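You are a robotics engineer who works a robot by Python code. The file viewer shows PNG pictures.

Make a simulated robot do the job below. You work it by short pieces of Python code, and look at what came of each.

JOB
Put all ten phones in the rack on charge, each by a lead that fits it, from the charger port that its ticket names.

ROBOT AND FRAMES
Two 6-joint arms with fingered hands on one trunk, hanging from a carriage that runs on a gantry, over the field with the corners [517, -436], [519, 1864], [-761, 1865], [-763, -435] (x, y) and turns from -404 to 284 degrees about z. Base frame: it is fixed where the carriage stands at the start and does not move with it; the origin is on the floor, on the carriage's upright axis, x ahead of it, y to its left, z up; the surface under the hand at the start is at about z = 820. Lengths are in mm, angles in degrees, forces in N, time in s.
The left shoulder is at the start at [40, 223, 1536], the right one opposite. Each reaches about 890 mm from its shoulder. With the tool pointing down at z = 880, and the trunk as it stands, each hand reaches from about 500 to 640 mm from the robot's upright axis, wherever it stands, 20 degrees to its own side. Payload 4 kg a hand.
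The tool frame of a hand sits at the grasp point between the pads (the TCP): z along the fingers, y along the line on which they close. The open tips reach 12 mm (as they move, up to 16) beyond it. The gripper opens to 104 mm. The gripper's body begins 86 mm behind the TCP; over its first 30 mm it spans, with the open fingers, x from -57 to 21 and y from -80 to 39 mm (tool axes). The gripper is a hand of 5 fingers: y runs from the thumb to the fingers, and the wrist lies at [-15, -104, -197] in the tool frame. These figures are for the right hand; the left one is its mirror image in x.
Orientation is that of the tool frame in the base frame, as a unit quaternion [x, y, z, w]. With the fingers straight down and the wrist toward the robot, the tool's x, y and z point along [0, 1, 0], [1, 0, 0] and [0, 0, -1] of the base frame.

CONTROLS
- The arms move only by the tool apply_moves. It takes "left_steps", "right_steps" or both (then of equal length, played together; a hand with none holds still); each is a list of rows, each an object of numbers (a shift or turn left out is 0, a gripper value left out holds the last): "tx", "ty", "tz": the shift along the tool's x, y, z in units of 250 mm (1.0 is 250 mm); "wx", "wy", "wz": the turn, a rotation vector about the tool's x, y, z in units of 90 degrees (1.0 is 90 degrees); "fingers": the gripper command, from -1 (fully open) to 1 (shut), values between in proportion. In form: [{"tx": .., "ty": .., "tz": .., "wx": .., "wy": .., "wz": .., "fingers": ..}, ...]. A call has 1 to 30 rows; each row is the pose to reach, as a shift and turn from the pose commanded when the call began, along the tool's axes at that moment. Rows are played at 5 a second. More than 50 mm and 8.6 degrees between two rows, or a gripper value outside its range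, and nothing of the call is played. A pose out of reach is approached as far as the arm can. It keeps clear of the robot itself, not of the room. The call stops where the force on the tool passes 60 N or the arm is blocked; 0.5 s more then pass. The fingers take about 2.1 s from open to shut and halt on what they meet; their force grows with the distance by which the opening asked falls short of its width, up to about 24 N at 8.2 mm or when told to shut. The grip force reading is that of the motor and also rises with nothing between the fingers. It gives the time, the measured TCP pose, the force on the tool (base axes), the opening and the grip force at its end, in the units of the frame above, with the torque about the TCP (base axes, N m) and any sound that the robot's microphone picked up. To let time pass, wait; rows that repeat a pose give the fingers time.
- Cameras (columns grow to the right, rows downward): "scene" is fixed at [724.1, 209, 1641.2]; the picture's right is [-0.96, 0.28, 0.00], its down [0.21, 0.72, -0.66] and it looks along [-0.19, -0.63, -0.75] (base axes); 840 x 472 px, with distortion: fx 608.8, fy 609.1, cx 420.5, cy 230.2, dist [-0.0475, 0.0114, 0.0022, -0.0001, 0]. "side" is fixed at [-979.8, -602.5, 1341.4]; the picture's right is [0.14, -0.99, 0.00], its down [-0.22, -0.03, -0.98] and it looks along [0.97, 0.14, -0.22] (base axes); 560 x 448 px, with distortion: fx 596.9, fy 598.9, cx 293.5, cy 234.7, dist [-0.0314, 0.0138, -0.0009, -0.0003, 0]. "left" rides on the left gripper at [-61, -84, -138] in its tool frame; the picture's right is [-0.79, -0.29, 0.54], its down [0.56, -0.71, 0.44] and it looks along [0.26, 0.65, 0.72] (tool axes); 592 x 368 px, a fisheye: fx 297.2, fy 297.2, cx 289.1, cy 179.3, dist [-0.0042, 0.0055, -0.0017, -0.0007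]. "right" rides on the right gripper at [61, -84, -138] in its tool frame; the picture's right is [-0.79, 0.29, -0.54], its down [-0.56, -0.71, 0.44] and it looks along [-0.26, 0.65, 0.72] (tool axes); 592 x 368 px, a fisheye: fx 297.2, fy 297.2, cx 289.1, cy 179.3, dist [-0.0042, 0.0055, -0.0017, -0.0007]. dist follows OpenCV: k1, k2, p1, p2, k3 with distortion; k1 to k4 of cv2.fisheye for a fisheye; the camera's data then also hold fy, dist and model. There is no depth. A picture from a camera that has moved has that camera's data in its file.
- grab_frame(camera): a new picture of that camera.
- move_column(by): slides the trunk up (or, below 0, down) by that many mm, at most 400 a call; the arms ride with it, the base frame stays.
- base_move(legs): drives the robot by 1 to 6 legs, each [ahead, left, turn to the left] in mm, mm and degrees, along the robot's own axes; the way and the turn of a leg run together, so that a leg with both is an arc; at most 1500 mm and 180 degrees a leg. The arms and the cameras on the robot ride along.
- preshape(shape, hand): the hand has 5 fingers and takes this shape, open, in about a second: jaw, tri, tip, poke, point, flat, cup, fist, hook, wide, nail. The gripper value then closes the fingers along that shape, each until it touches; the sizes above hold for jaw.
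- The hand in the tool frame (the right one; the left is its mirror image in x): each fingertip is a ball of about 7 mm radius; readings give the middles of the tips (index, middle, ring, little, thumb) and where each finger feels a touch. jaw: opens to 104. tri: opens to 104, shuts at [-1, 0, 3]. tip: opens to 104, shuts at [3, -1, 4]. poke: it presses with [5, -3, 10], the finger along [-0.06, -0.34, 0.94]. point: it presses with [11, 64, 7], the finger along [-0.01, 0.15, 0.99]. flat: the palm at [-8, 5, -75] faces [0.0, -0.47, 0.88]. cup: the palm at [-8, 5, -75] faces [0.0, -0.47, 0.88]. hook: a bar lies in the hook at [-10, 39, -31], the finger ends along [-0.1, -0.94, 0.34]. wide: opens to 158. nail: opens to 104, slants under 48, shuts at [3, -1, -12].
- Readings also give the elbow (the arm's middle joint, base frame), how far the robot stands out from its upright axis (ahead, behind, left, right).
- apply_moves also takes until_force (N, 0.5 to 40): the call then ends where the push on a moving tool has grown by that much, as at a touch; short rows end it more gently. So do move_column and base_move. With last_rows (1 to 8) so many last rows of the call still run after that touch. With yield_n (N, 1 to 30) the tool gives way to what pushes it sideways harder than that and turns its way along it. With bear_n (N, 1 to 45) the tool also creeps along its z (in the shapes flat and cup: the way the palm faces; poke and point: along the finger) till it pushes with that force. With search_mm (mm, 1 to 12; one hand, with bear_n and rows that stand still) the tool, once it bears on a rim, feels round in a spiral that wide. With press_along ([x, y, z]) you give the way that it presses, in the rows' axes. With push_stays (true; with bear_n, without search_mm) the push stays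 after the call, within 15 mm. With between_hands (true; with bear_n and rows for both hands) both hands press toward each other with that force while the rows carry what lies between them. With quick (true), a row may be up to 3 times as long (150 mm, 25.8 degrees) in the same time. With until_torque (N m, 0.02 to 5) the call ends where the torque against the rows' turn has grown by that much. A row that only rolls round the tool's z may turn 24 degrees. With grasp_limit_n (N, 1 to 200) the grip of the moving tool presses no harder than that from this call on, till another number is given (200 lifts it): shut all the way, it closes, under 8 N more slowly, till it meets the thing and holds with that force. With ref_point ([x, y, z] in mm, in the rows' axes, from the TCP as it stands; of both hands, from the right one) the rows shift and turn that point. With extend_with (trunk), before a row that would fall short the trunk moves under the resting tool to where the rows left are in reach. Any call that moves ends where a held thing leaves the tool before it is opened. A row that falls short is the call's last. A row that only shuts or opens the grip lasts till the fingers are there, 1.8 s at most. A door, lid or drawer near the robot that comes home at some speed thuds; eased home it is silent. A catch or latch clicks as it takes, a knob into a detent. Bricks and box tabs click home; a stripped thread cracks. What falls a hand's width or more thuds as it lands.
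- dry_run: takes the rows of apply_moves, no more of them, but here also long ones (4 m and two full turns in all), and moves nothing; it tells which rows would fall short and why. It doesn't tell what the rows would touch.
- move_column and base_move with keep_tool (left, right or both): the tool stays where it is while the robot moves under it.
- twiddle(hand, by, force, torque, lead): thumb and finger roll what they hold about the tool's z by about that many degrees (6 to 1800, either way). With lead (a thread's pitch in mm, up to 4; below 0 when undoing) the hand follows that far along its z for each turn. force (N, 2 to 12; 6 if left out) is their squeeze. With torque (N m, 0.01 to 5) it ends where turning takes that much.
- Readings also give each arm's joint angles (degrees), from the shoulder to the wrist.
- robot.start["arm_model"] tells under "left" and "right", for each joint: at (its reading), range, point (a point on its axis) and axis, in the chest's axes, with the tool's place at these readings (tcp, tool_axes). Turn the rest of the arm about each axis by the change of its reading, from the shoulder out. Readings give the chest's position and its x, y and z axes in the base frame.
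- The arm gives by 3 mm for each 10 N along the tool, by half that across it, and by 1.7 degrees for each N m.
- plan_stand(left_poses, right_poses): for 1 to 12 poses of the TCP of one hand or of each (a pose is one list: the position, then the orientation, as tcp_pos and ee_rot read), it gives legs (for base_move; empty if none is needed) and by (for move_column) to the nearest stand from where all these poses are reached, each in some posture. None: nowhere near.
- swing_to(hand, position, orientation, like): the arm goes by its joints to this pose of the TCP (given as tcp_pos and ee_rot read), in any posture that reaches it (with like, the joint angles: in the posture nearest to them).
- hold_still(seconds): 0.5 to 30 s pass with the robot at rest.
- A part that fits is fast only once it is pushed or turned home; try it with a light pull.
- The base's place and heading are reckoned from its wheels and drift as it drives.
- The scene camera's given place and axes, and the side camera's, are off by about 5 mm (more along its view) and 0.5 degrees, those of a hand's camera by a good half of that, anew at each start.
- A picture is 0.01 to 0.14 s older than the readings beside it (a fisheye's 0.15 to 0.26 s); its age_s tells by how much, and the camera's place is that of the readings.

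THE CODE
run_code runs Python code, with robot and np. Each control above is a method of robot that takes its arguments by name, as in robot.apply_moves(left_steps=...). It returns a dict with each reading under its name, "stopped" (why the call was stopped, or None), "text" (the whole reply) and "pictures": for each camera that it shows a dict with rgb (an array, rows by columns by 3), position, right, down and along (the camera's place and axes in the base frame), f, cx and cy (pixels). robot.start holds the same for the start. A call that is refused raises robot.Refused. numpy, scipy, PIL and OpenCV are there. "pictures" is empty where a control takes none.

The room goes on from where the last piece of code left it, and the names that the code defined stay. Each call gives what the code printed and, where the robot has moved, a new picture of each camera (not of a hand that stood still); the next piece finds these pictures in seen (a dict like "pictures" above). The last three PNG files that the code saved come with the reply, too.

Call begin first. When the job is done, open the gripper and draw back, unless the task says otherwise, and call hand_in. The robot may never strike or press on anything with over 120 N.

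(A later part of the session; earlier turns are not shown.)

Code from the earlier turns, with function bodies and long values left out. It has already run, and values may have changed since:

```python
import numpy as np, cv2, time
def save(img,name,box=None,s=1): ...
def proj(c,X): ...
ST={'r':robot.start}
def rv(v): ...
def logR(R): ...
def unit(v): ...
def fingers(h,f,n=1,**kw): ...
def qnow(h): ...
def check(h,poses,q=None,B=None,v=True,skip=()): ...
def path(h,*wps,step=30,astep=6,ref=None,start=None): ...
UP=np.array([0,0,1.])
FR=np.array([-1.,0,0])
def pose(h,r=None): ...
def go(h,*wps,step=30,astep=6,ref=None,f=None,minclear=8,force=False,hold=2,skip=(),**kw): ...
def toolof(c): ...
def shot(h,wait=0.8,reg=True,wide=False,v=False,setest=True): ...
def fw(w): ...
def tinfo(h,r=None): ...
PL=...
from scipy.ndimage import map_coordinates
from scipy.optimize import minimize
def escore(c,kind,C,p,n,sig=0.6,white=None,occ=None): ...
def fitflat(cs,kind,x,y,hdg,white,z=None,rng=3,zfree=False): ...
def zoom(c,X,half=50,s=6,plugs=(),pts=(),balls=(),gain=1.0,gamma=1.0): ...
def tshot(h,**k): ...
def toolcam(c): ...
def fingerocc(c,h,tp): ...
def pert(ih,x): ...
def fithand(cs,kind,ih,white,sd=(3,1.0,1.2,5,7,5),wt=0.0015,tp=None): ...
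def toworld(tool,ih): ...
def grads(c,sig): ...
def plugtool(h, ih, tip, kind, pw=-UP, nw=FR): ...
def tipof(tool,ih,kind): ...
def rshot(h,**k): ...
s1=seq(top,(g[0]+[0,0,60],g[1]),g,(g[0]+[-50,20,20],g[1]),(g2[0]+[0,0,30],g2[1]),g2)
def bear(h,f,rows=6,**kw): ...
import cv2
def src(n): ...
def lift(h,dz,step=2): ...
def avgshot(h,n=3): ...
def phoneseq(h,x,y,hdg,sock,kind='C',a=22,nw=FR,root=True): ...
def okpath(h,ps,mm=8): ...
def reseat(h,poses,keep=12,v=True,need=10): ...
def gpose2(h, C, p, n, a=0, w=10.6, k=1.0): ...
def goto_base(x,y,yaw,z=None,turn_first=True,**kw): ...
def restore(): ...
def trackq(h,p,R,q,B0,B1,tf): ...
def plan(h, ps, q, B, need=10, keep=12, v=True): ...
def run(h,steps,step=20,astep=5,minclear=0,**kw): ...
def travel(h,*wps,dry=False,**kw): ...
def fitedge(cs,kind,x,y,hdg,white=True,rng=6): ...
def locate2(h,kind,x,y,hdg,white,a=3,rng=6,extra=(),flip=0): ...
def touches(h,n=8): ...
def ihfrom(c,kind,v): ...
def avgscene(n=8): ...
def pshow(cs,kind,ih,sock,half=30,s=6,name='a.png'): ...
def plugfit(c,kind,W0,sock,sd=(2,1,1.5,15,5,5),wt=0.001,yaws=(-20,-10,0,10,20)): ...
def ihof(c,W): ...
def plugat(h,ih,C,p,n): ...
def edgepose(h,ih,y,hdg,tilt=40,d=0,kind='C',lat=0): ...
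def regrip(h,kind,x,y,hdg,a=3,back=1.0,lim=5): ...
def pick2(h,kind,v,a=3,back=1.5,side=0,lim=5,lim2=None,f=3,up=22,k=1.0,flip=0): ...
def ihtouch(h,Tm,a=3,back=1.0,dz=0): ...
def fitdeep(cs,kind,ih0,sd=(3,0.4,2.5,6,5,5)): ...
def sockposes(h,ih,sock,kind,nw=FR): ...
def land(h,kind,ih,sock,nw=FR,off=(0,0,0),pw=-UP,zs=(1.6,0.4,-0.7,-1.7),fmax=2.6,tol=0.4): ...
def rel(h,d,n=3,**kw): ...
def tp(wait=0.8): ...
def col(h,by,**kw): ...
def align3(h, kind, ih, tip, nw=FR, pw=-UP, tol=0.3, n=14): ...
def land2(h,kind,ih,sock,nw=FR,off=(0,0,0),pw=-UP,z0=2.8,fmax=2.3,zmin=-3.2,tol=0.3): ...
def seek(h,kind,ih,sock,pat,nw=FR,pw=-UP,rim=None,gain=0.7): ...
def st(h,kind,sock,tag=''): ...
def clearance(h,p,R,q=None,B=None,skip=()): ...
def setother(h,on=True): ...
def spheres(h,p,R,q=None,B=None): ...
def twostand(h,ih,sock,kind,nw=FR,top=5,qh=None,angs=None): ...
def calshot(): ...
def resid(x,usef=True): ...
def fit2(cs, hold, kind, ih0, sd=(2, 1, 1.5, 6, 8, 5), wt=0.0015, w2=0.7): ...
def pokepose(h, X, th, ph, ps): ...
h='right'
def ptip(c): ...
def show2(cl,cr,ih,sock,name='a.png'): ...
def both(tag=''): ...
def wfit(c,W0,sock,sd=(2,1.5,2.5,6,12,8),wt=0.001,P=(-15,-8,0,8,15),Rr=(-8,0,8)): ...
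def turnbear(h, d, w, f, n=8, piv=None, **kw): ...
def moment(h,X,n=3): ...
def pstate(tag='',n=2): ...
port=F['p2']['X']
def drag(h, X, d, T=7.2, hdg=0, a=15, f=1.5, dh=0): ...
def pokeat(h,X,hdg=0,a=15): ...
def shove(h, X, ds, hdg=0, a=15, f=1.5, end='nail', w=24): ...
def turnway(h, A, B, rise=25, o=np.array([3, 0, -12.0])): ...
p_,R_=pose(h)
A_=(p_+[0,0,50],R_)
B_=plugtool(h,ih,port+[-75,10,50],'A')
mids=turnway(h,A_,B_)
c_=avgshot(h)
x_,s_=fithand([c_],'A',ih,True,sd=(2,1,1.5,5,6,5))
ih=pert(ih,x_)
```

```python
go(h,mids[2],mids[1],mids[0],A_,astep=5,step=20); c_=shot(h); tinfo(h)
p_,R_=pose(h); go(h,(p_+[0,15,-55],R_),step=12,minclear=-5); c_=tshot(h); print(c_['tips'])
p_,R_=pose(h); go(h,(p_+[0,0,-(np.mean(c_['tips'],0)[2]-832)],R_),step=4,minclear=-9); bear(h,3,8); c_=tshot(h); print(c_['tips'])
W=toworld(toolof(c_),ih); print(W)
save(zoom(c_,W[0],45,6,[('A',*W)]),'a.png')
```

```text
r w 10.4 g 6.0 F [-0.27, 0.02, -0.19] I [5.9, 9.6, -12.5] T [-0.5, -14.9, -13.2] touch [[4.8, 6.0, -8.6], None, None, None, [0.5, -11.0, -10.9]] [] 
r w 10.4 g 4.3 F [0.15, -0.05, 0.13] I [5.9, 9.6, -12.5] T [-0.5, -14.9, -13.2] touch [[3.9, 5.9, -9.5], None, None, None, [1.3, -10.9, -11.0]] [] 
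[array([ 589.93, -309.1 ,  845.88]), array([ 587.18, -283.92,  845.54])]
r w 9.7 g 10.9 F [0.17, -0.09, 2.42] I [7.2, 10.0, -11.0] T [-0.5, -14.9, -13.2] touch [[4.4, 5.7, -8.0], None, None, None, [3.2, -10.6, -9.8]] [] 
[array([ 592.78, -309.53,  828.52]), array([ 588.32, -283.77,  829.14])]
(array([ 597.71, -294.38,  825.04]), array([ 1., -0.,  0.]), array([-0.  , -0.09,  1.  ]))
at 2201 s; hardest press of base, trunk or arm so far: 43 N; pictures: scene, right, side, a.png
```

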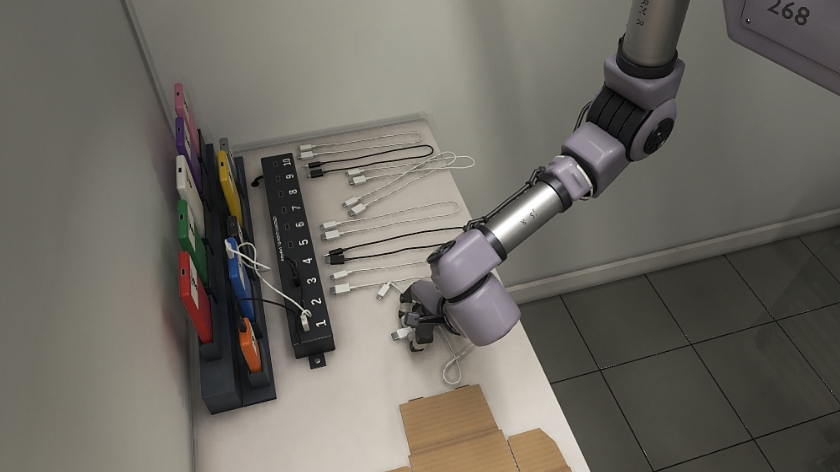

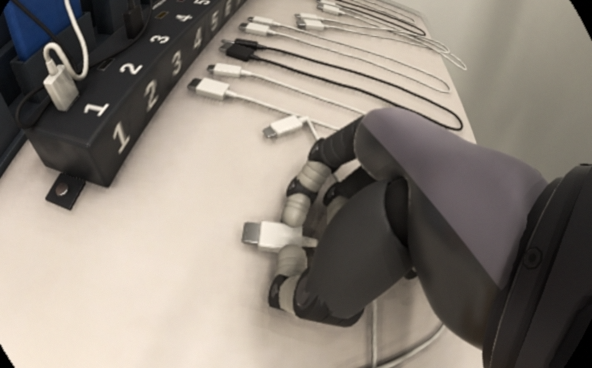

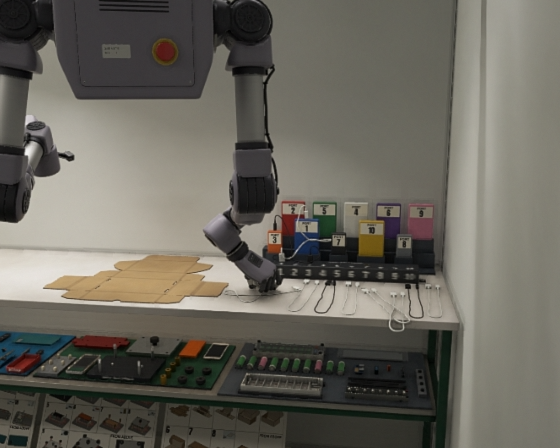

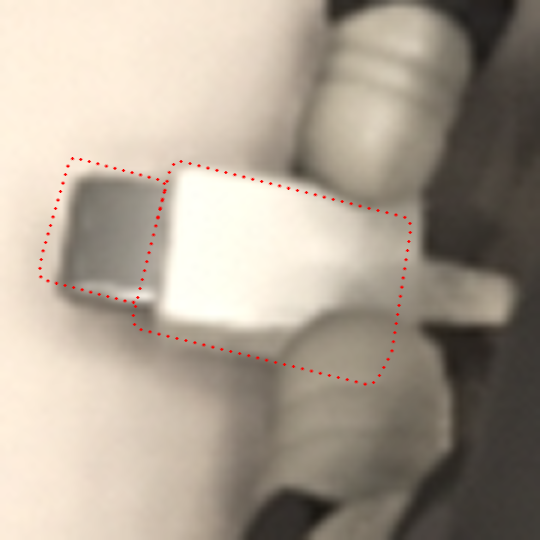

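```python
fingers(h,fw(25),3); lift(h,20,5)
v,c_=locate2(h,'A',596,-295,0,True,rng=6)
ih,cs=pick2(h,'A',v,a=3,back=5.5,lim=5,lim2=12)
if ih is not None: save(np.hstack([zoom(c_,c_['W'][1],45,6,[c_['W']])]+[zoom(k,toworld(toolof(k),ih)[0],45,6,[('A',*toworld(toolof(k),ih))]) for k in cs[1:]]),'a.png')
```

```text
STOPPED stopped in row 6 (right hand): the held thing left the tool; the commanded pose is now the measured one
flat [ 602.48 -303.56   46.73] 0.302 n 3
r w 25.3 g 0.1 F [-0.57, -0.21, 4.31] I [8.1, 18.9, -11.4] T [0.8, -19.6, -13.1] touch [[5.3, 16.2, -5.0], None, None, None, [3.3, -16.2, -4.8]] [] 
 tips [array([ 613.63, -322.58,  826.09]), array([ 586.  , -294.81,  827.94])] 6
r w 11.5 g 12.0 F [-0.66, -0.48, 3.27] I [6.6, 11.2, -11.9] T [0.1, -13.6, -14.3] touch [[4.3, 7.6, -8.4], None, None, None, [1.1, -9.1, -14.3]] [] 
r w 11.2 g 12.4 F [0.09, 0.08, -0.13] I [6.6, 11.2, -11.9] T [0.1, -13.6, -14.3] touch [[4.2, 6.4, -10.0], None, None, None, [0.8, -9.0, -12.3]] [] 
 in hand [-0.14  0.27  0.03  3.62 -0.21  0.75] 0.21
  (array([ 7.23, -4.28, -9.1 ]), array([ 0.97, -0.23,  0.05]), array([ 0.06,  0.05, -1.  ]))
at 2221 s; hardest press of base, trunk or arm so far: 43 N; pictures: scene, right, side, a.png
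```

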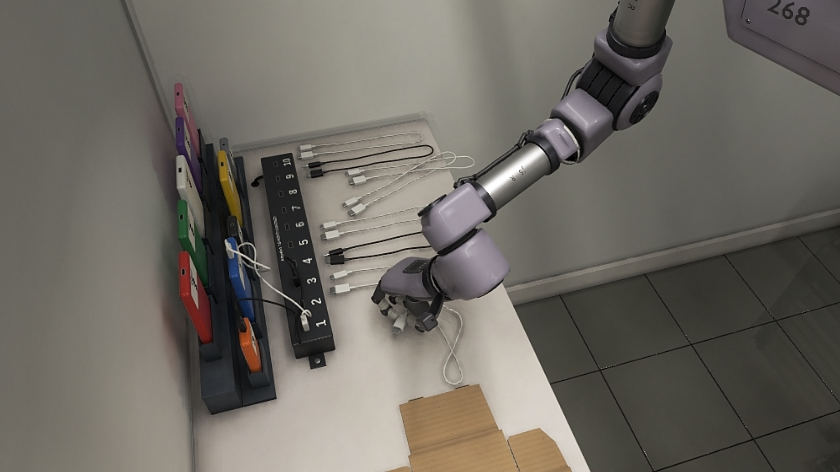

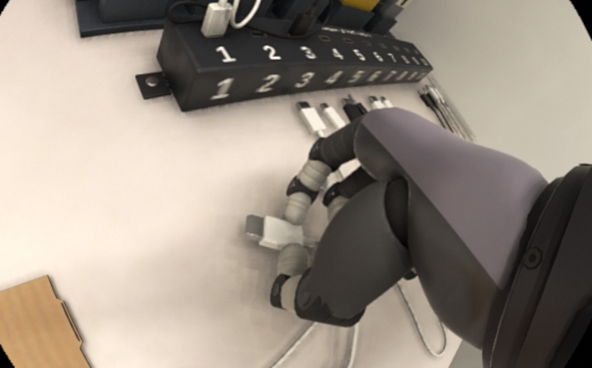

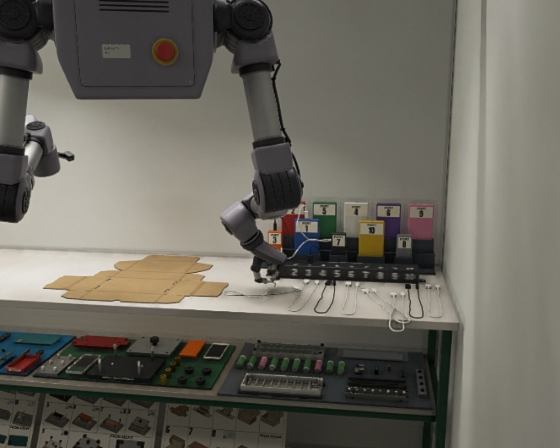

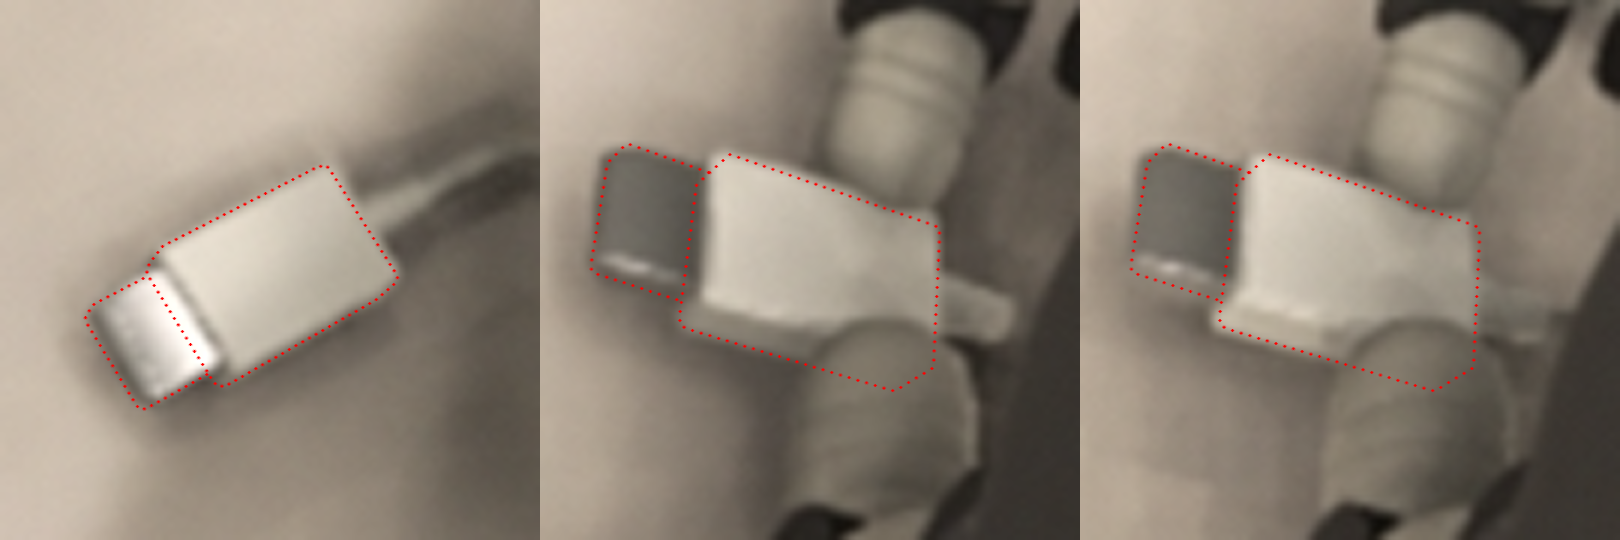

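```python
def repitch(h,kind,ih,da,f=3.5,up=22,white=True):
    # lay the held plug on the table and pitch the hand nose-down about the pinch
    c=rshot(h); W=toworld(toolof(c),ih); p_=unit([W[1][0],W[1][1],0]); p,R=pose(h); z=np.mean(c['tips'],0)[2]
    go(h,(p+[0,0,-(z-831.5)],R),step=5,minclear=-9); bear(h,f,8)
    turnbear(h,(0,0),-da*np.cross(UP,p_),f,n=max(8,int(da/2)*2//2*1)); c2=tshot(h)
    W=toworld(toolof(c2),ih); vv,s_=fitflat([c2],kind,W[0][0],W[0][1],np.degrees(np.arctan2(p_[1],p_[0])),None,rng=3); i0=ihfrom(c2,kind,vv)
    lift(h,up,5); c3=avgshot(h); tinfo(h); x_,s_=fithand([c3],kind,i0,white,sd=(2,1,1.5,5,5,5)); print(' in hand',x_,round(s_,2)); ih=pert(i0,x_); print(' ',ih)
    return ih,[c2,c3]
ih,cs=repitch(h,'A',ih,24)
save(np.hstack([zoom(k,toworld(toolof(k),ih)[0],45,6,[('A',*toworld(toolof(k),ih))]) for k in cs]),'a.png')
p_,R_=pose(h); A_=(p_+[0,0,50],R_); B_=plugtool(h,ih,port+[-75,10,50],'A')
mids=turnway(h,A_,B_)
```

```text
r w 11.6 g 11.9 F [-0.51, 0.33, 3.63] I [7.2, 10.2, -11.7] T [-0.6, -15.1, -13.4] touch [[3.6, 5.4, -8.6], None, None, None, [-0.3, -8.7, -12.3]] [] 
r w 11.2 g 11.9 F [-0.03, -0.29, -0.04] I [7.2, 10.2, -11.7] T [0.5, -14.9, -13.0] touch [[3.5, 6.5, -8.8], None, None, None, [1.1, -10.2, -13.3]] [] 
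 in hand [ 0.08 -0.22  0.51 -1.26 -5.57 -0.67] 0.28
  (array([ 7.02, -2.58, -5.85]), array([ 0.93, -0.09,  0.35]), array([ 0.34, -0.12, -0.93]))
  turn 153 {'n': 35, 'bad': None, 'margin': 1, 'jump': 24, 'clear': (47.2, 'table', 7, 0), 'q': array([-30.,  18.,   0.,  84., -15.,  26., -46.])}
  turn 207 {'n': 47, 'bad': (3, 13), 'margin': 0, 'jump': 187, 'clear': (47.2, 'table', 7, 0), 'q': array([ -32.,   37.,    0.,   90.,  164.,  -19., -172.])}
at 2230 s; hardest press of base, trunk or arm so far: 43 N; pictures: scene, right, side, a.png
```

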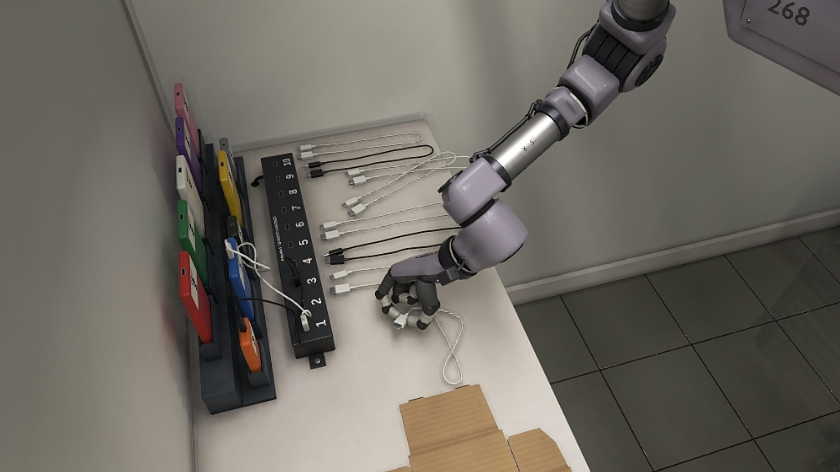

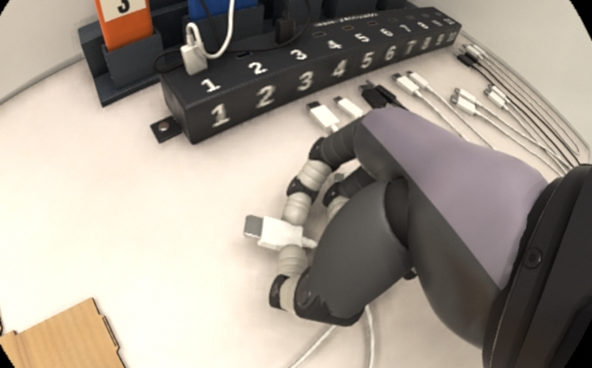

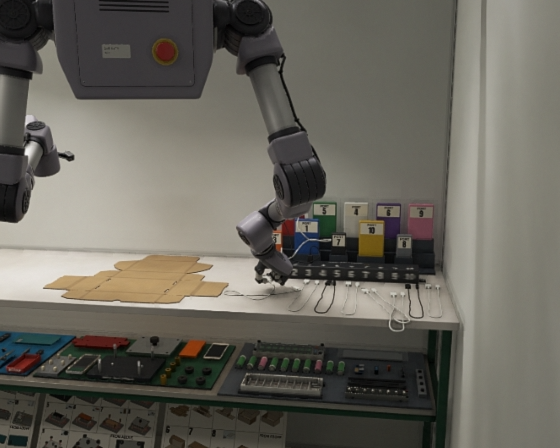

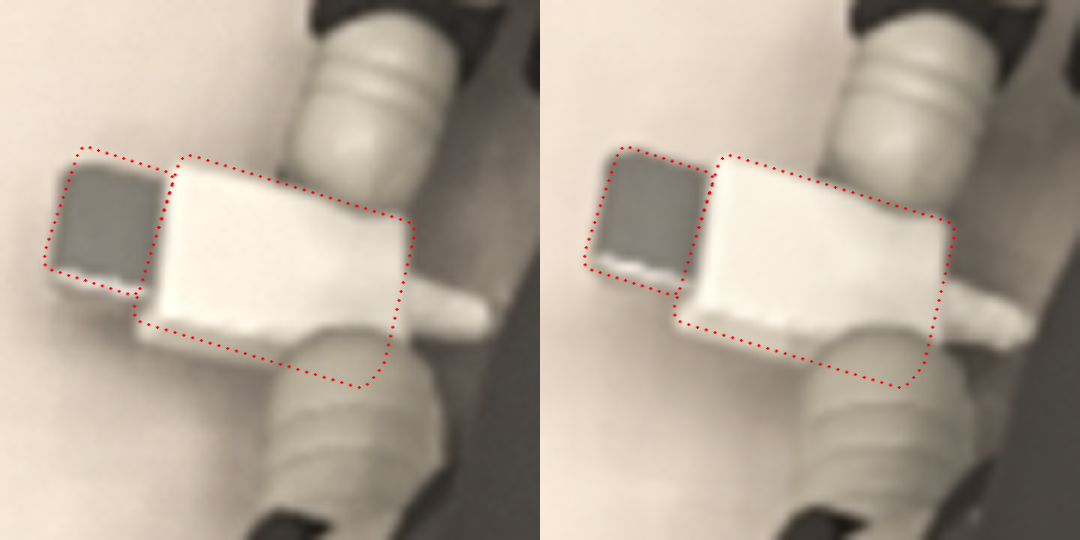

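```python
print(np.round(qnow(h)))
go(h,A_,*mids,B_,astep=5,step=20); c_=avgshot(h); tinfo(h); print(c_['n'],np.round(qnow(h)))
check(h,path(h,plugtool(h,ih,port+[-28,0,2],'A'),plugtool(h,ih,port+[0,0,2],'A'),plugtool(h,ih,port+[0,0,-8],'A')))
go(h,plugtool(h,ih,port+[-32,0,10],'A'),step=15,minclear=0); c2=avgshot(h); print(c2['n'])
x_,s_=fithand([c_,c2],'A',ih,True,sd=(2,1,1.5,5,6,5)); print(x_,s_); ih=pert(ih,x_); print(ih)
save(np.hstack([zoom(k,toworld(toolof(k),ih)[0],45,6,[('A',*toworld(toolof(k),ih))],[port],gamma=0.7) for k in (c_,c2)]),'a.png')
```

```text
[-27.  15.   0.  99. 158.  48. -74.]
r w 10.4 g 12.3 F [0.13, 0.35, -0.15] I [6.4, 11.3, -11.4] T [-1.3, -13.7, -12.8] touch [[4.3, 6.4, -9.8], None, None, None, [-0.4, -8.5, -12.9]] [] 
6 [-30.  17.   0.  83. -15.  27. -46.]
{'n': 5, 'bad': None, 'margin': 40, 'jump': 7, 'clear': (11.9, 'charger', 7, 4), 'q': array([-11.,  17.,   0.,  54., -20.,  38., -43.])}
5
[ 0.39  1.06  0.4   0.1   0.94 -1.54] 0.18779583841484507
(array([ 7.38, -3.71, -5.99]), array([ 0.93, -0.06,  0.37]), array([ 0.36, -0.12, -0.93]))
at 2241 s; hardest press of base, trunk or arm so far: 43 N; pictures: scene, right, side, a.png
```

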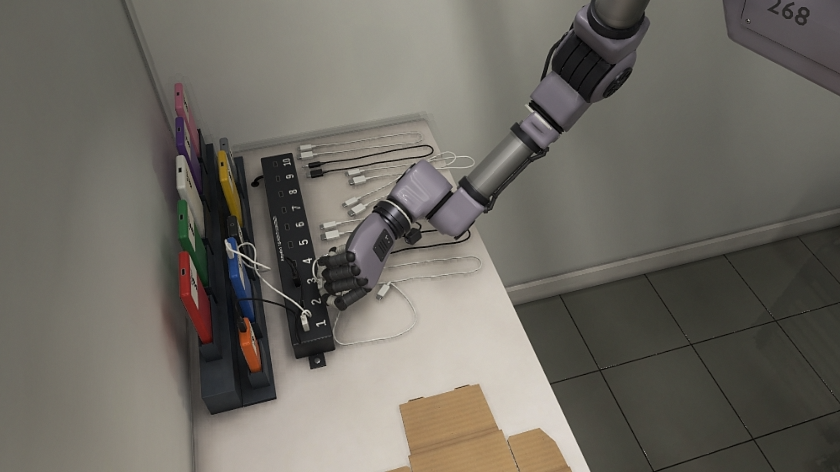

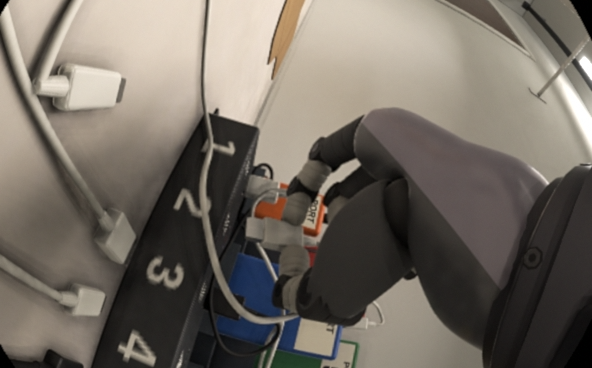

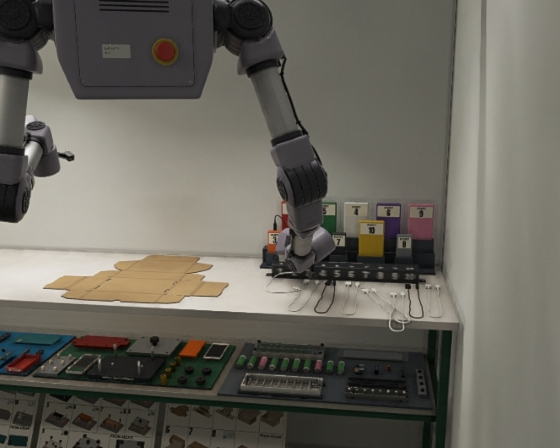

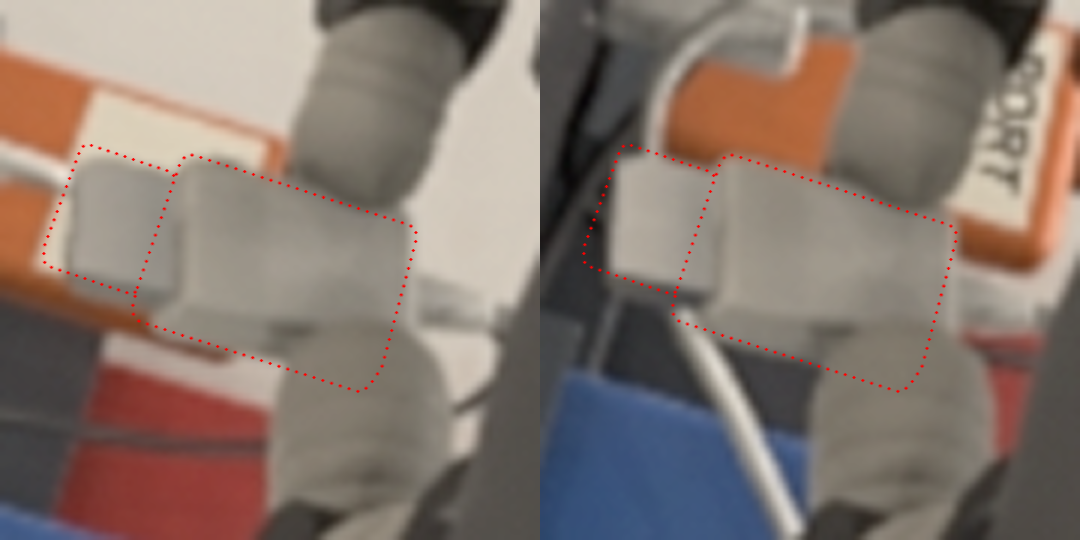

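```python
def pertp(ih,x,o):
    C,p,n=ih; s_=np.cross(n,p); M=np.stack([p,s_,n],1); R=rv(M@x[3:6]); return o+R@(C-o)+M@x[:3],R@p,R@n
def widefit(cs,kind,ih0,sd=(1.5,0.8,1.2,14,10,7),wt=0.0012,tw=(-24,-16,-8,0,8,16,24),pt=(-10,0,10),top=3,v=True):
    h=cs[0]['hand']; tp=ST['r'][h+'_fingertips']; occ=fingerocc(cs[0],h,tp); cts=[toolcam(c) for c in cs]; sd=np.array(sd,float)
    m=(np.array(tp[0])+np.array(tp[4]))/2; o=ih0[0]+ih0[1]*((m-ih0[0])@ih0[1])
    for c in cts: grads(c,1.2); grads(c,0.6)
    def f(x,sig): return -np.mean([escore(c,kind,*pertp(ih0,x,o),sig,None,occ) for c in cts])+wt*np.sum((x/sd)**2)
    G=[np.array([a,b,0,t,p_,r_],float) for a in (-1.5,0,1.5) for b in (-1,0,1) for t in tw for p_ in pt for r_ in (-6,0,6)]
    sc=[f(x,1.2) for x in G]; out=[]
    for i in np.argsort(sc)[:top]:
        x=G[i]; st=np.array([.8,.6,.8,5,5,3.])
        for sig in (0.9,0.6):
            s_=minimize(f,x,args=(sig,),method='Nelder-Mead',options=dict(initial_simplex=np.vstack([x,x+np.diag(st)]),xatol=0.04,fatol=1e-5,maxfev=350)); x=s_.x; st=st*0.6
        out.append((s_.fun,x))
    out.sort(key=lambda t:t[0])
    if v: print(' wide',[(round(-a,3),np.round(x,1).tolist()) for a,x in out])
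    return pertp(ih0,out[0][1],o)
import time as _t; t0=_t.time()
ih=widefit([c_,c2],'A',ih); print(ih,_t.time()-t0)
save(np.hstack([zoom(k,toworld(toolof(k),ih)[0],45,6,[('A',*toworld(toolof(k),ih))],[port],gamma=0.7) for k in (c_,c2)]),'a.png')
g=plugtool(h,ih,port+[0,0,-5],'A'); check(h,path(h,plugtool(h,ih,port+[-28,0,2],'A'),plugtool(h,ih,port+[0,0,2],'A'),g)); print(g[1])
```

```text
wide [(np.float64(0.197), [0.0, 0.0, -0.1, -2.1, -1.5, 0.6]), (np.float64(0.19), [0.0, 0.2, 0.3, -0.7, -0.3, 0.1]), (np.float64(0.19), [-0.2, 0.1, 0.1, 10.2, -1.0, 0.2])]
(array([ 7.43, -3.79, -6.09]), array([ 0.94, -0.07,  0.34]), array([ 0.33, -0.16, -0.93])) 17.388757467269897
{'n': 3, 'bad': None, 'margin': 39, 'jump': 5, 'clear': (14.6, 'charger', 7, 2), 'q': array([-12.,  16.,   0.,  57., -18.,  35., -46.])}
[[-0.33  0.16  0.93]
 [ 0.12  0.99 -0.12]
 [-0.94  0.07 -0.34]]
at 2241 s; hardest press of base, trunk or arm so far: 43 N; pictures: a.png
```

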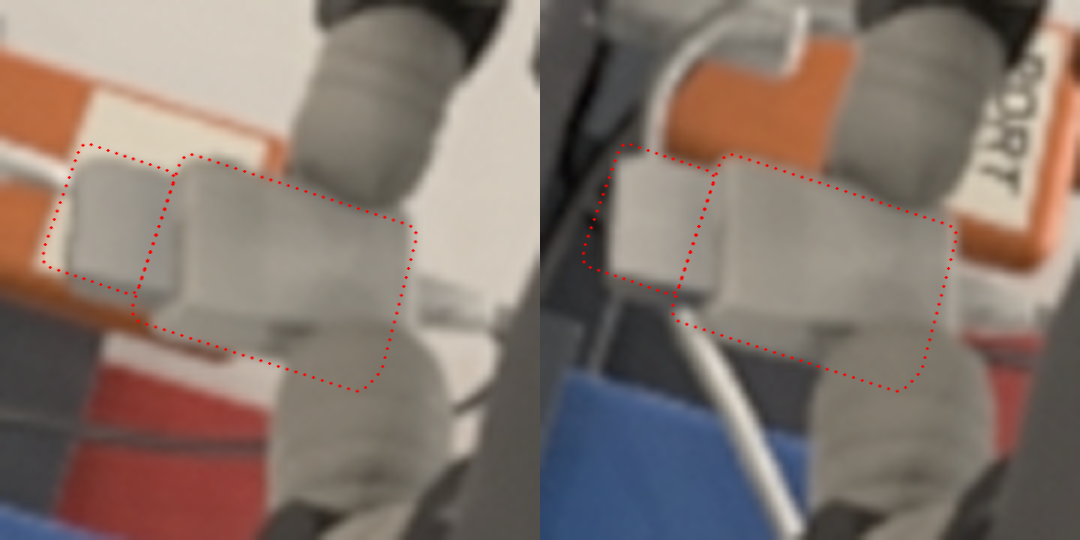

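```python
print(src('outline')); print(src('plugpts')); print(src('grads'))
go(h,plugtool(h,ih,port+[-60,25,95],'A'),step=15); c3=avgshot(h); tinfo(h)
ih_=widefit([c3],'A',ih,top=4); print(ih_)
k=c3; save(np.hstack([zoom(k,toworld(toolof(k),ih)[0],40,9,[('A',*toworld(toolof(k),ih_))],gamma=0.8),zoom(k,toworld(toolof(k),ih)[0],40,9,gamma=0.8)]),'a.png')
```

```text
#29 def outline(c,kind,C,p,n,ds=1.0):
    H=[]
    for P_ in plugpts(kind,C,p,n):
        uv=proj(c,P_); H.append(ConvexHull(uv))
    out=[];nr=[];part=[]
    for k,hh in enumerate(H):
        Vv=hh.points[hh.vertices]; E_=np.roll(Vv,-1,0)-Vv; Ls=np.linalg.norm(E_,axis=1); cum=np.concatenate([[0],np.cumsum(Ls)])
        N=90 if k==0 else 50; t=(np.arange(N)+.5)/N*cum[-1]; i=np.searchsorted(cum,t)-1
        pts=Vv[i]+E_[i]*((t-cum[i])/Ls[i])[:,None]; nn=np.stack([E_[i,1],-E_[i,0]],1)/Ls[i,None]
        o=H[1-k]; keep=(pts@o.equations[:,:2].T+o.equations[:,2]).max(1)>0 if k==1 else np.ones(N,bool)
        out.append(pts[keep]); nr.append(nn[keep]); part.append(np.full(keep.sum(),k))
    return np.vstack(out),np.vstack(nr),np.concatenate(part)

#30 def plugpts(kind,C,p,n):
    d=PL[kind]; p=unit(p); n=unit(np.array(n,float)-p*(p@np.array(n,float))); s=np.cross(n,p); C=np.array(C,float)
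    def rb(C,L,W,T,r):
        return np.vstack([boxpts(C,p,n,L-2*r*a,W-2*r*b,T-2*r*c) for a,b,c in ((0,1,1),(1,0,1),(1,1,0),(.42,.42,.42))])
    return [rb(C,d['L'],d['W'],d['T'],1.0),rb(C+p*(d['L']+d['l'])/2,d['l'],d['w'],d['t'],1.6 if kind=='O' else 0.7)]

#36 def grads(c,sig):
    key='h%s'%sig
    if key not in c:
        g=cv2.cvtColor(c['rgb'],cv2.COLOR_RGB2GRAY).astype(np.float32)/90
        g=cv2.GaussianBlur(g,(0,0),sig); c[key]=(cv2.Sobel(g,cv2.CV_32F,1,0,ksize=1)/2,cv2.Sobel(g,cv2.CV_32F,0,1,ksize=1)/2)
    return c[key]

r w 10.4 g 11.9 F [0.19, -0.22, 0.22] I [6.4, 11.3, -11.4] T [-1.3, -13.7, -12.8] touch [[3.6, 5.4, -9.6], None, None, None, [0.5, -8.7, -12.9]] [] 
 wide [(np.float64(0.201), [-0.7, -1.2, -0.3, -3.6, 0.6, 5.1]), (np.float64(0.196), [-0.3, -0.4, 0.7, -7.7, 9.9, 0.8]), (np.float64(0.187), [-0.1, 0.6, 0.1, -7.2, 0.1, 0.2]), (np.float64(0.181), [-0.0, 1.0, 0.9, -6.7, 0.0, 0.1])]
(array([ 6.71, -3.14, -6.06]), array([ 0.92, -0.16,  0.36]), array([ 0.33, -0.22, -0.92]))
at 2244 s; hardest press of base, trunk or arm so far: 43 N; pictures: scene, right, side, a.png
```

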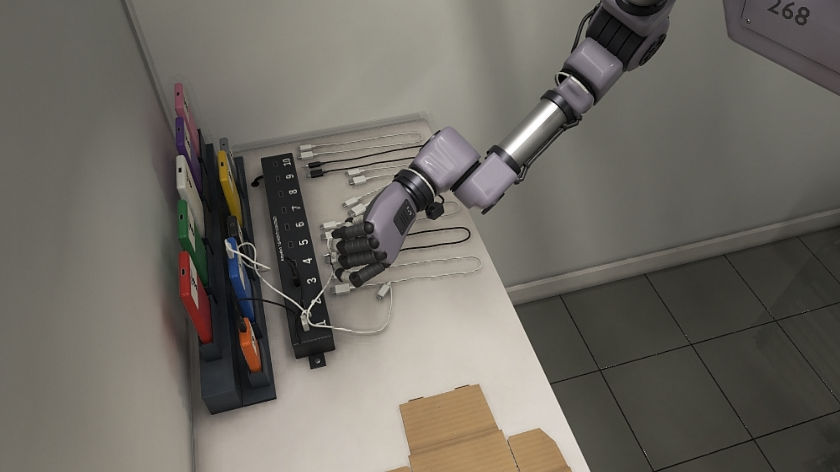

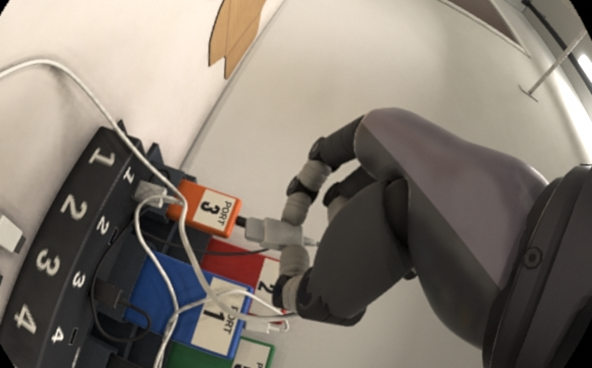

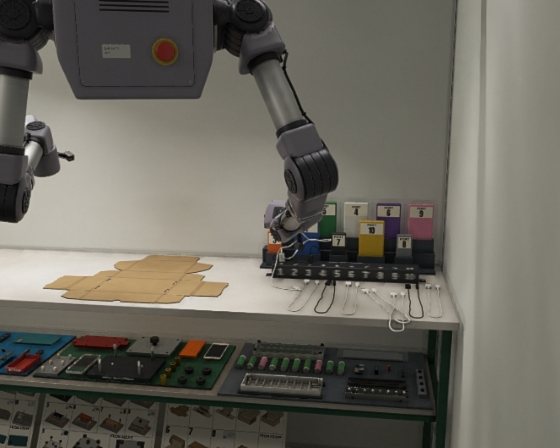

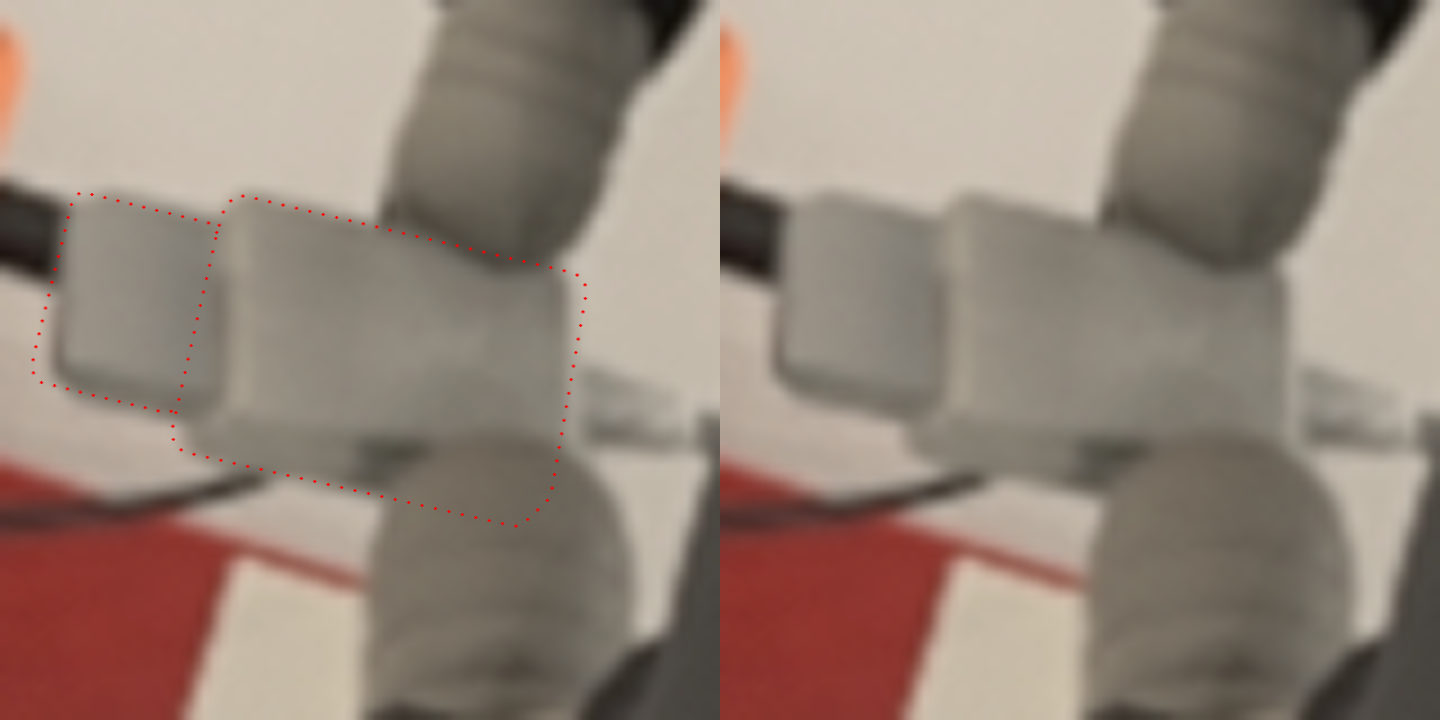

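```python
def inner(c,kind,C,p,n,N=12):
    # sample points on the edges between two faces that both face the camera
    d=PL[kind]; p=unit(p); n=unit(n-p*(p@n)); s_=np.cross(n,p); ax=np.stack([p,s_,n]); P0=[];P1=[];own=[]
    boxes=[(C,np.array([d['L'],d['W'],d['T']])/2-0.3),(C+p*(d['L']+d['l'])/2,np.array([d['l'],d['w'],d['t']])/2-0.2)]
    for bi,(Cb,hs) in enumerate(boxes):
        e=ax@(c['position']-Cb); sg=np.sign(e); vis=np.abs(e)>hs+0.12*np.linalg.norm(e)
        for k in range(3):
            i,j=[m for m in range(3) if m!=k]
            if vis[i] and vis[j] and not(bi==1 and k!=0 and sg[0]<0):
                m=Cb+ax[i]*hs[i]*sg[i]+ax[j]*hs[j]*sg[j]; P0.append(m-ax[k]*(hs[k]-1)); P1.append(m+ax[k]*(hs[k]-1)); own.append(bi)
    Cb,hs=boxes[1]; e=ax@(c['position']-Cb)
    if e[0]>0:
        m=C+p*d['L']/2+n*hs[2]*np.sign(e[2]); P0.append(m-s_*(hs[1]-.5)); P1.append(m+s_*(hs[1]-.5)); own.append(1)
    if not P0: return np.zeros((0,2)),np.zeros((0,2)),np.zeros(0)
    a,b=proj(c,np.array(P0)),proj(c,np.array(P1)); t=(np.arange(N)+.5)/N; pts=(a[:,None]+(b-a)[:,None]*t[None,:,None]).reshape(-1,2)
    dv=b-a; ln=np.linalg.norm(dv,axis=1); nr=np.repeat(np.stack([dv[:,1],-dv[:,0]],1)/ln[:,None],N,0)
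    return pts,nr,np.repeat(ln/N,N)
def escore2(c,kind,C,p,n,sig=0.6,occ=None,wi=0.8):
    s0=escore(c,kind,C,p,n,sig,None,occ); pts,nr,w=inner(c,kind,C,p,n)
    if len(pts)==0: return s0
    gx,gy=grads(c,sig); yx=pts[:,::-1].T; g=np.abs(map_coordinates(gx,yx,order=1)*nr[:,0]+map_coordinates(gy,yx,order=1)*nr[:,1]); v=np.sqrt(g+0.004)-np.sqrt(0.004)
    if occ is not None: v=v*~occ(pts)
    return s0+wi*(v*w).sum()/1.5/140
def widefit(cs,kind,ih0,sd=(1.5,0.8,1.2,14,14,7),wt=0.0012,tw=(-10,0,10),pt=(-18,-9,0,9),top=3,v=True):
    h=cs[0]['hand']; tp=ST['r'][h+'_fingertips']; occ=fingerocc(cs[0],h,tp); cts=[toolcam(c) for c in cs]; sd=np.array(sd,float)
    m=(np.array(tp[0])+np.array(tp[4]))/2; o=ih0[0]+ih0[1]*((m-ih0[0])@ih0[1])
    for c in cts: grads(c,1.2); grads(c,0.9); grads(c,0.6)
    def f(x,sig): return -np.mean([escore2(c,kind,*pertp(ih0,x,o),sig,occ) for c in cts])+wt*np.sum((x/sd)**2)
    out=[]
    for p_ in pt:
        x=min([np.array([a,b,0,t,p_,r_],float) for a in (-1.5,0,1.5) for b in (-1,0,1) for t in tw for r_ in (-6,0,6)],key=lambda x:f(x,1.2)); st=np.array([.8,.6,.8,5,4,3.])
        for sig in (0.9,0.6):
            s_=minimize(f,x,args=(sig,),method='Nelder-Mead',options=dict(initial_simplex=np.vstack([x,x+np.diag(st)]),xatol=0.04,fatol=1e-5,maxfev=300)); x=s_.x; st=st*0.6
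        out.append((s_.fun,x))
    out.sort(key=lambda t:t[0])
    if v: print(' wide',[(round(float(-a),3),np.round(x,1).tolist()) for a,x in out])
    return pertp(ih0,out[0][1],o)
def wire(c,kind,W,half=40,s=9,pts=(),gamma=0.8,X=None):
    X=W[0] if X is None else X; im=zoom(c,X,half,s,[(kind,*W)],pts,gamma=gamma); u,v=np.round(proj(c,X)).astype(int)
    for q in inner(c,kind,*W)[0]: cv2.circle(im,tuple(np.round(((q-[u-half,v-half]+.5)*s-.5)*16).astype(int).tolist()),14,(0,80,255),-1,cv2.LINE_AA,4)
    return im
ih_=widefit([c3],'A',ih,pt=(-24,-16,-8,0,8)); print(ih_,'a',np.degrees(np.arcsin(ih_[1][2])))
save(wire(c3,'A',toworld(toolof(c3),ih_)),'a.png')
for a_ in (8,12,16,20):
    pw=rv([0,a_-np.degrees(np.arcsin(ih_[1][2])),0])@(-UP); g=plugtool(h,ih_,port+[0,0,-5],'A',pw=pw); C_,r_=spheres(h,*g); print(a_,'camera',np.round(C_[4]),clearance(h,*g))
```

```text
wide [(0.28, [-0.1, -0.6, 1.3, 9.2, -15.7, 12.4]), (0.279, [-0.3, -0.4, 1.1, 4.3, -16.4, 10.6]), (0.277, [-0.0, 0.0, 1.0, -8.6, -20.1, 9.2]), (0.217, [-0.3, -0.1, 0.4, -8.5, 10.2, -0.3]), (0.208, [-0.0, 1.0, 0.0, -10.5, -0.0, -0.1])]
(array([ 7.94, -4.95, -9.15]), array([ 0.95, -0.3 ,  0.08]), array([ 0.1 ,  0.05, -0.99])) a 4.640967599212501
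8 camera [ 599. -442.  816.] (-30.5, 'table', 4)
12 camera [ 596. -442.  826.] (-20.5, 'table', 4)
16 camera [ 595. -442.  836.] (-10.3, 'table', 4)
20 camera [ 594. -442.  846.] (-0.1, 'table', 4)
at 2244 s; hardest press of base, trunk or arm so far: 43 N; pictures: a.png
```

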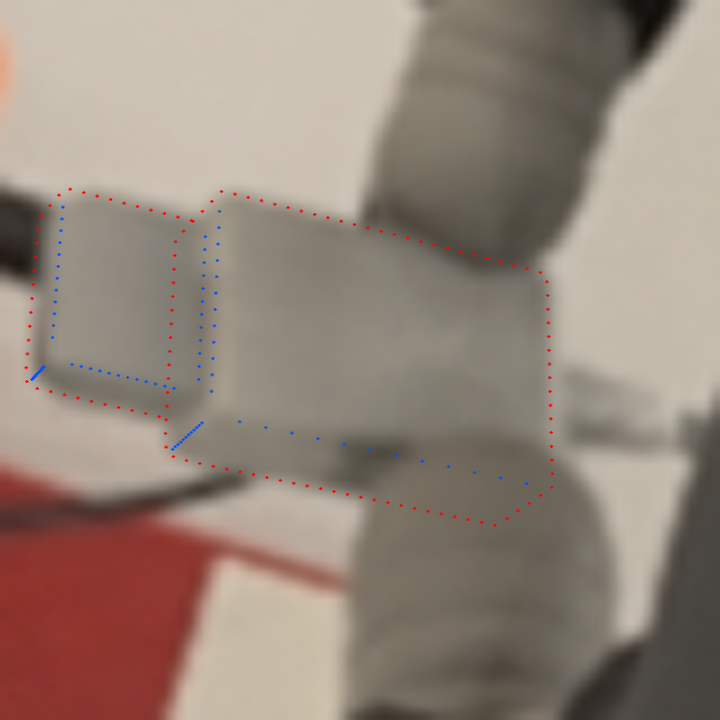

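```python
ih=pertp(ih,np.array([-0.2,-0.4,1.1,4,-17,10.6]),ih[0]+ih[1]*((np.array([2.5,-1.2,-12.1])-ih[0])@ih[1])); print(ih,np.degrees(np.arcsin(ih[1][2])))
def tilted(tilt,yaw=0,roll=0,nw=FR):
    R=rv([0,0,yaw])@rv(np.cross(nw,UP)*tilt)@rv(-nw*roll); return R@(-UP),R@nw
pw,nw=tilted(13.5,-4,-1.5); print(pw,nw)
g=plugtool(h,ih,port+[0,0,-2.5],'A',pw,nw); print(np.round(spheres(h,*g)[0][4]),clearance(h,*g))
check(h,path(h,plugtool(h,ih,port+[-45,0,30],'A',pw,nw),plugtool(h,ih,port+[-28,0,2],'A',pw,nw),g))
go(h,plugtool(h,ih,port+[-45,0,30],'A',pw,nw),plugtool(h,ih,port+[-27,0,6],'A',pw,nw),step=12,astep=4,minclear=-6); c_=avgshot(h); tinfo(h)
ih_=widefit([c_],'A',ih,pt=(-6,0,6),tw=(-6,0,6)); print(ih_,c_['n'],tipof(toolof(c_),ih_,'A')-port)
save(wire(c_,'A',toworld(toolof(c_),ih_),50,7,[port],0.65),'a.png')
```

```text
(array([ 7.8 , -5.  , -9.13]), array([ 0.96, -0.28,  0.07]), array([ 0.06, -0.03, -1.  ])) 3.804271034536698
[-0.23 -0.01 -0.97] [-0.97  0.07  0.23]
[ 584. -420.  846.] (-0.4, 'table', 4)
{'n': 6, 'bad': None, 'margin': 37, 'jump': 10, 'clear': (-0.4, 'table', 4, 5), 'q': array([ -7.,  15.,   0.,  47., -13.,  48., -45.])}
r w 10.4 g 12.0 F [-0.04, 0.02, 0.28] I [6.4, 11.3, -11.4] T [-1.3, -13.7, -12.8] touch [[3.6, 5.5, -10.1], None, None, None, [0.2, -9.0, -13.1]] [] 
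 wide [(0.269, [1.1, 0.3, 0.3, 5.8, -1.3, 0.4]), (0.263, [1.4, 0.8, 0.2, 6.5, -3.1, -0.1]), (0.262, [-0.5, 0.6, 0.5, 3.2, 8.3, -5.9])]
(array([ 8.79, -5.63, -9.51]), array([ 0.96, -0.29,  0.04]), array([ 0.07,  0.07, -1.  ])) 6 [-28.45  -0.51   5.  ]
at 2247 s; hardest press of base, trunk or arm so far: 43 N; pictures: scene, right, side, a.png
```

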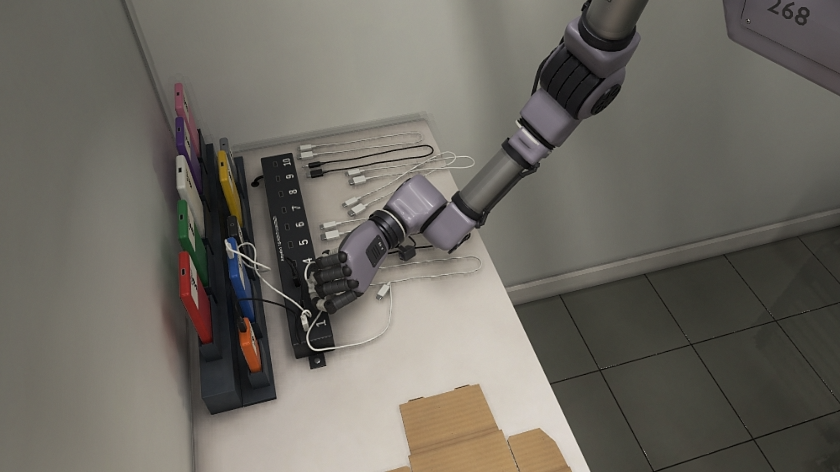

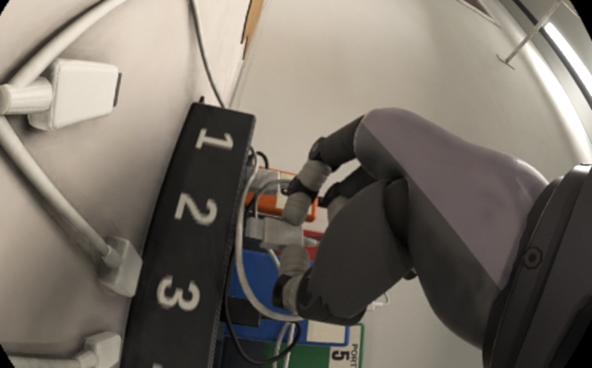

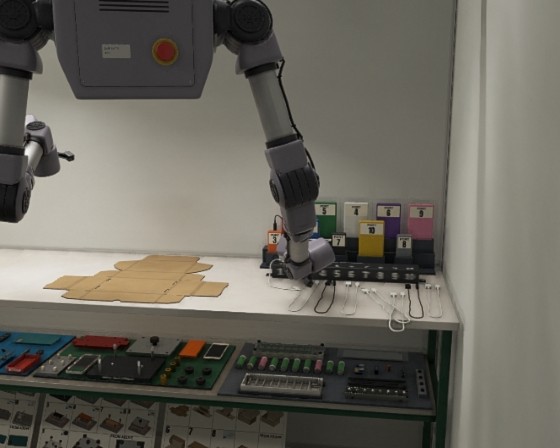

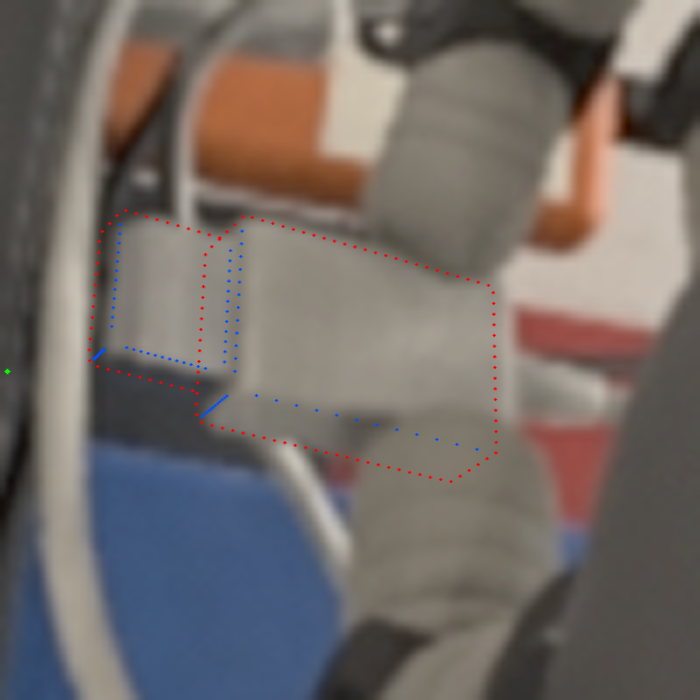

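```python
ih=pertp(ih,np.array([0.2,0.2,0.2,3,-1,0.3]),ih[0])
T=lambda d:plugtool(h,ih,port+np.array(d,float),'A',pw,nw)
go(h,T([-35,0,40]),T([-30,0,100]),T([5,0,100]),step=12,minclear=-6); s1=avgscene(); c1=rshot(h)
go(h,T([3,0,55]),step=10,minclear=-6); s2=avgscene(); c2=rshot(h); tinfo(h)
save(np.vstack([np.hstack([zoom(k,port+[0,0,30],75,4,pts=[port],gamma=0.7) for k in (s1,s2)]),np.hstack([zoom(k,port+[0,0,30],100,3,pts=[port],gamma=0.7) for k in (c1,c2)])]),'a.png')
```

```text
r w 10.4 g 12.0 F [0.21, -0.12, -0.14] I [6.4, 11.3, -11.4] T [-1.3, -13.7, -12.8] touch [[3.9, 5.6, -10.3], None, None, None, [-0.4, -9.4, -12.8]] []
at 2253 s; hardest press of base, trunk or arm so far: 43 N; pictures: scene, right, side, a.png
```

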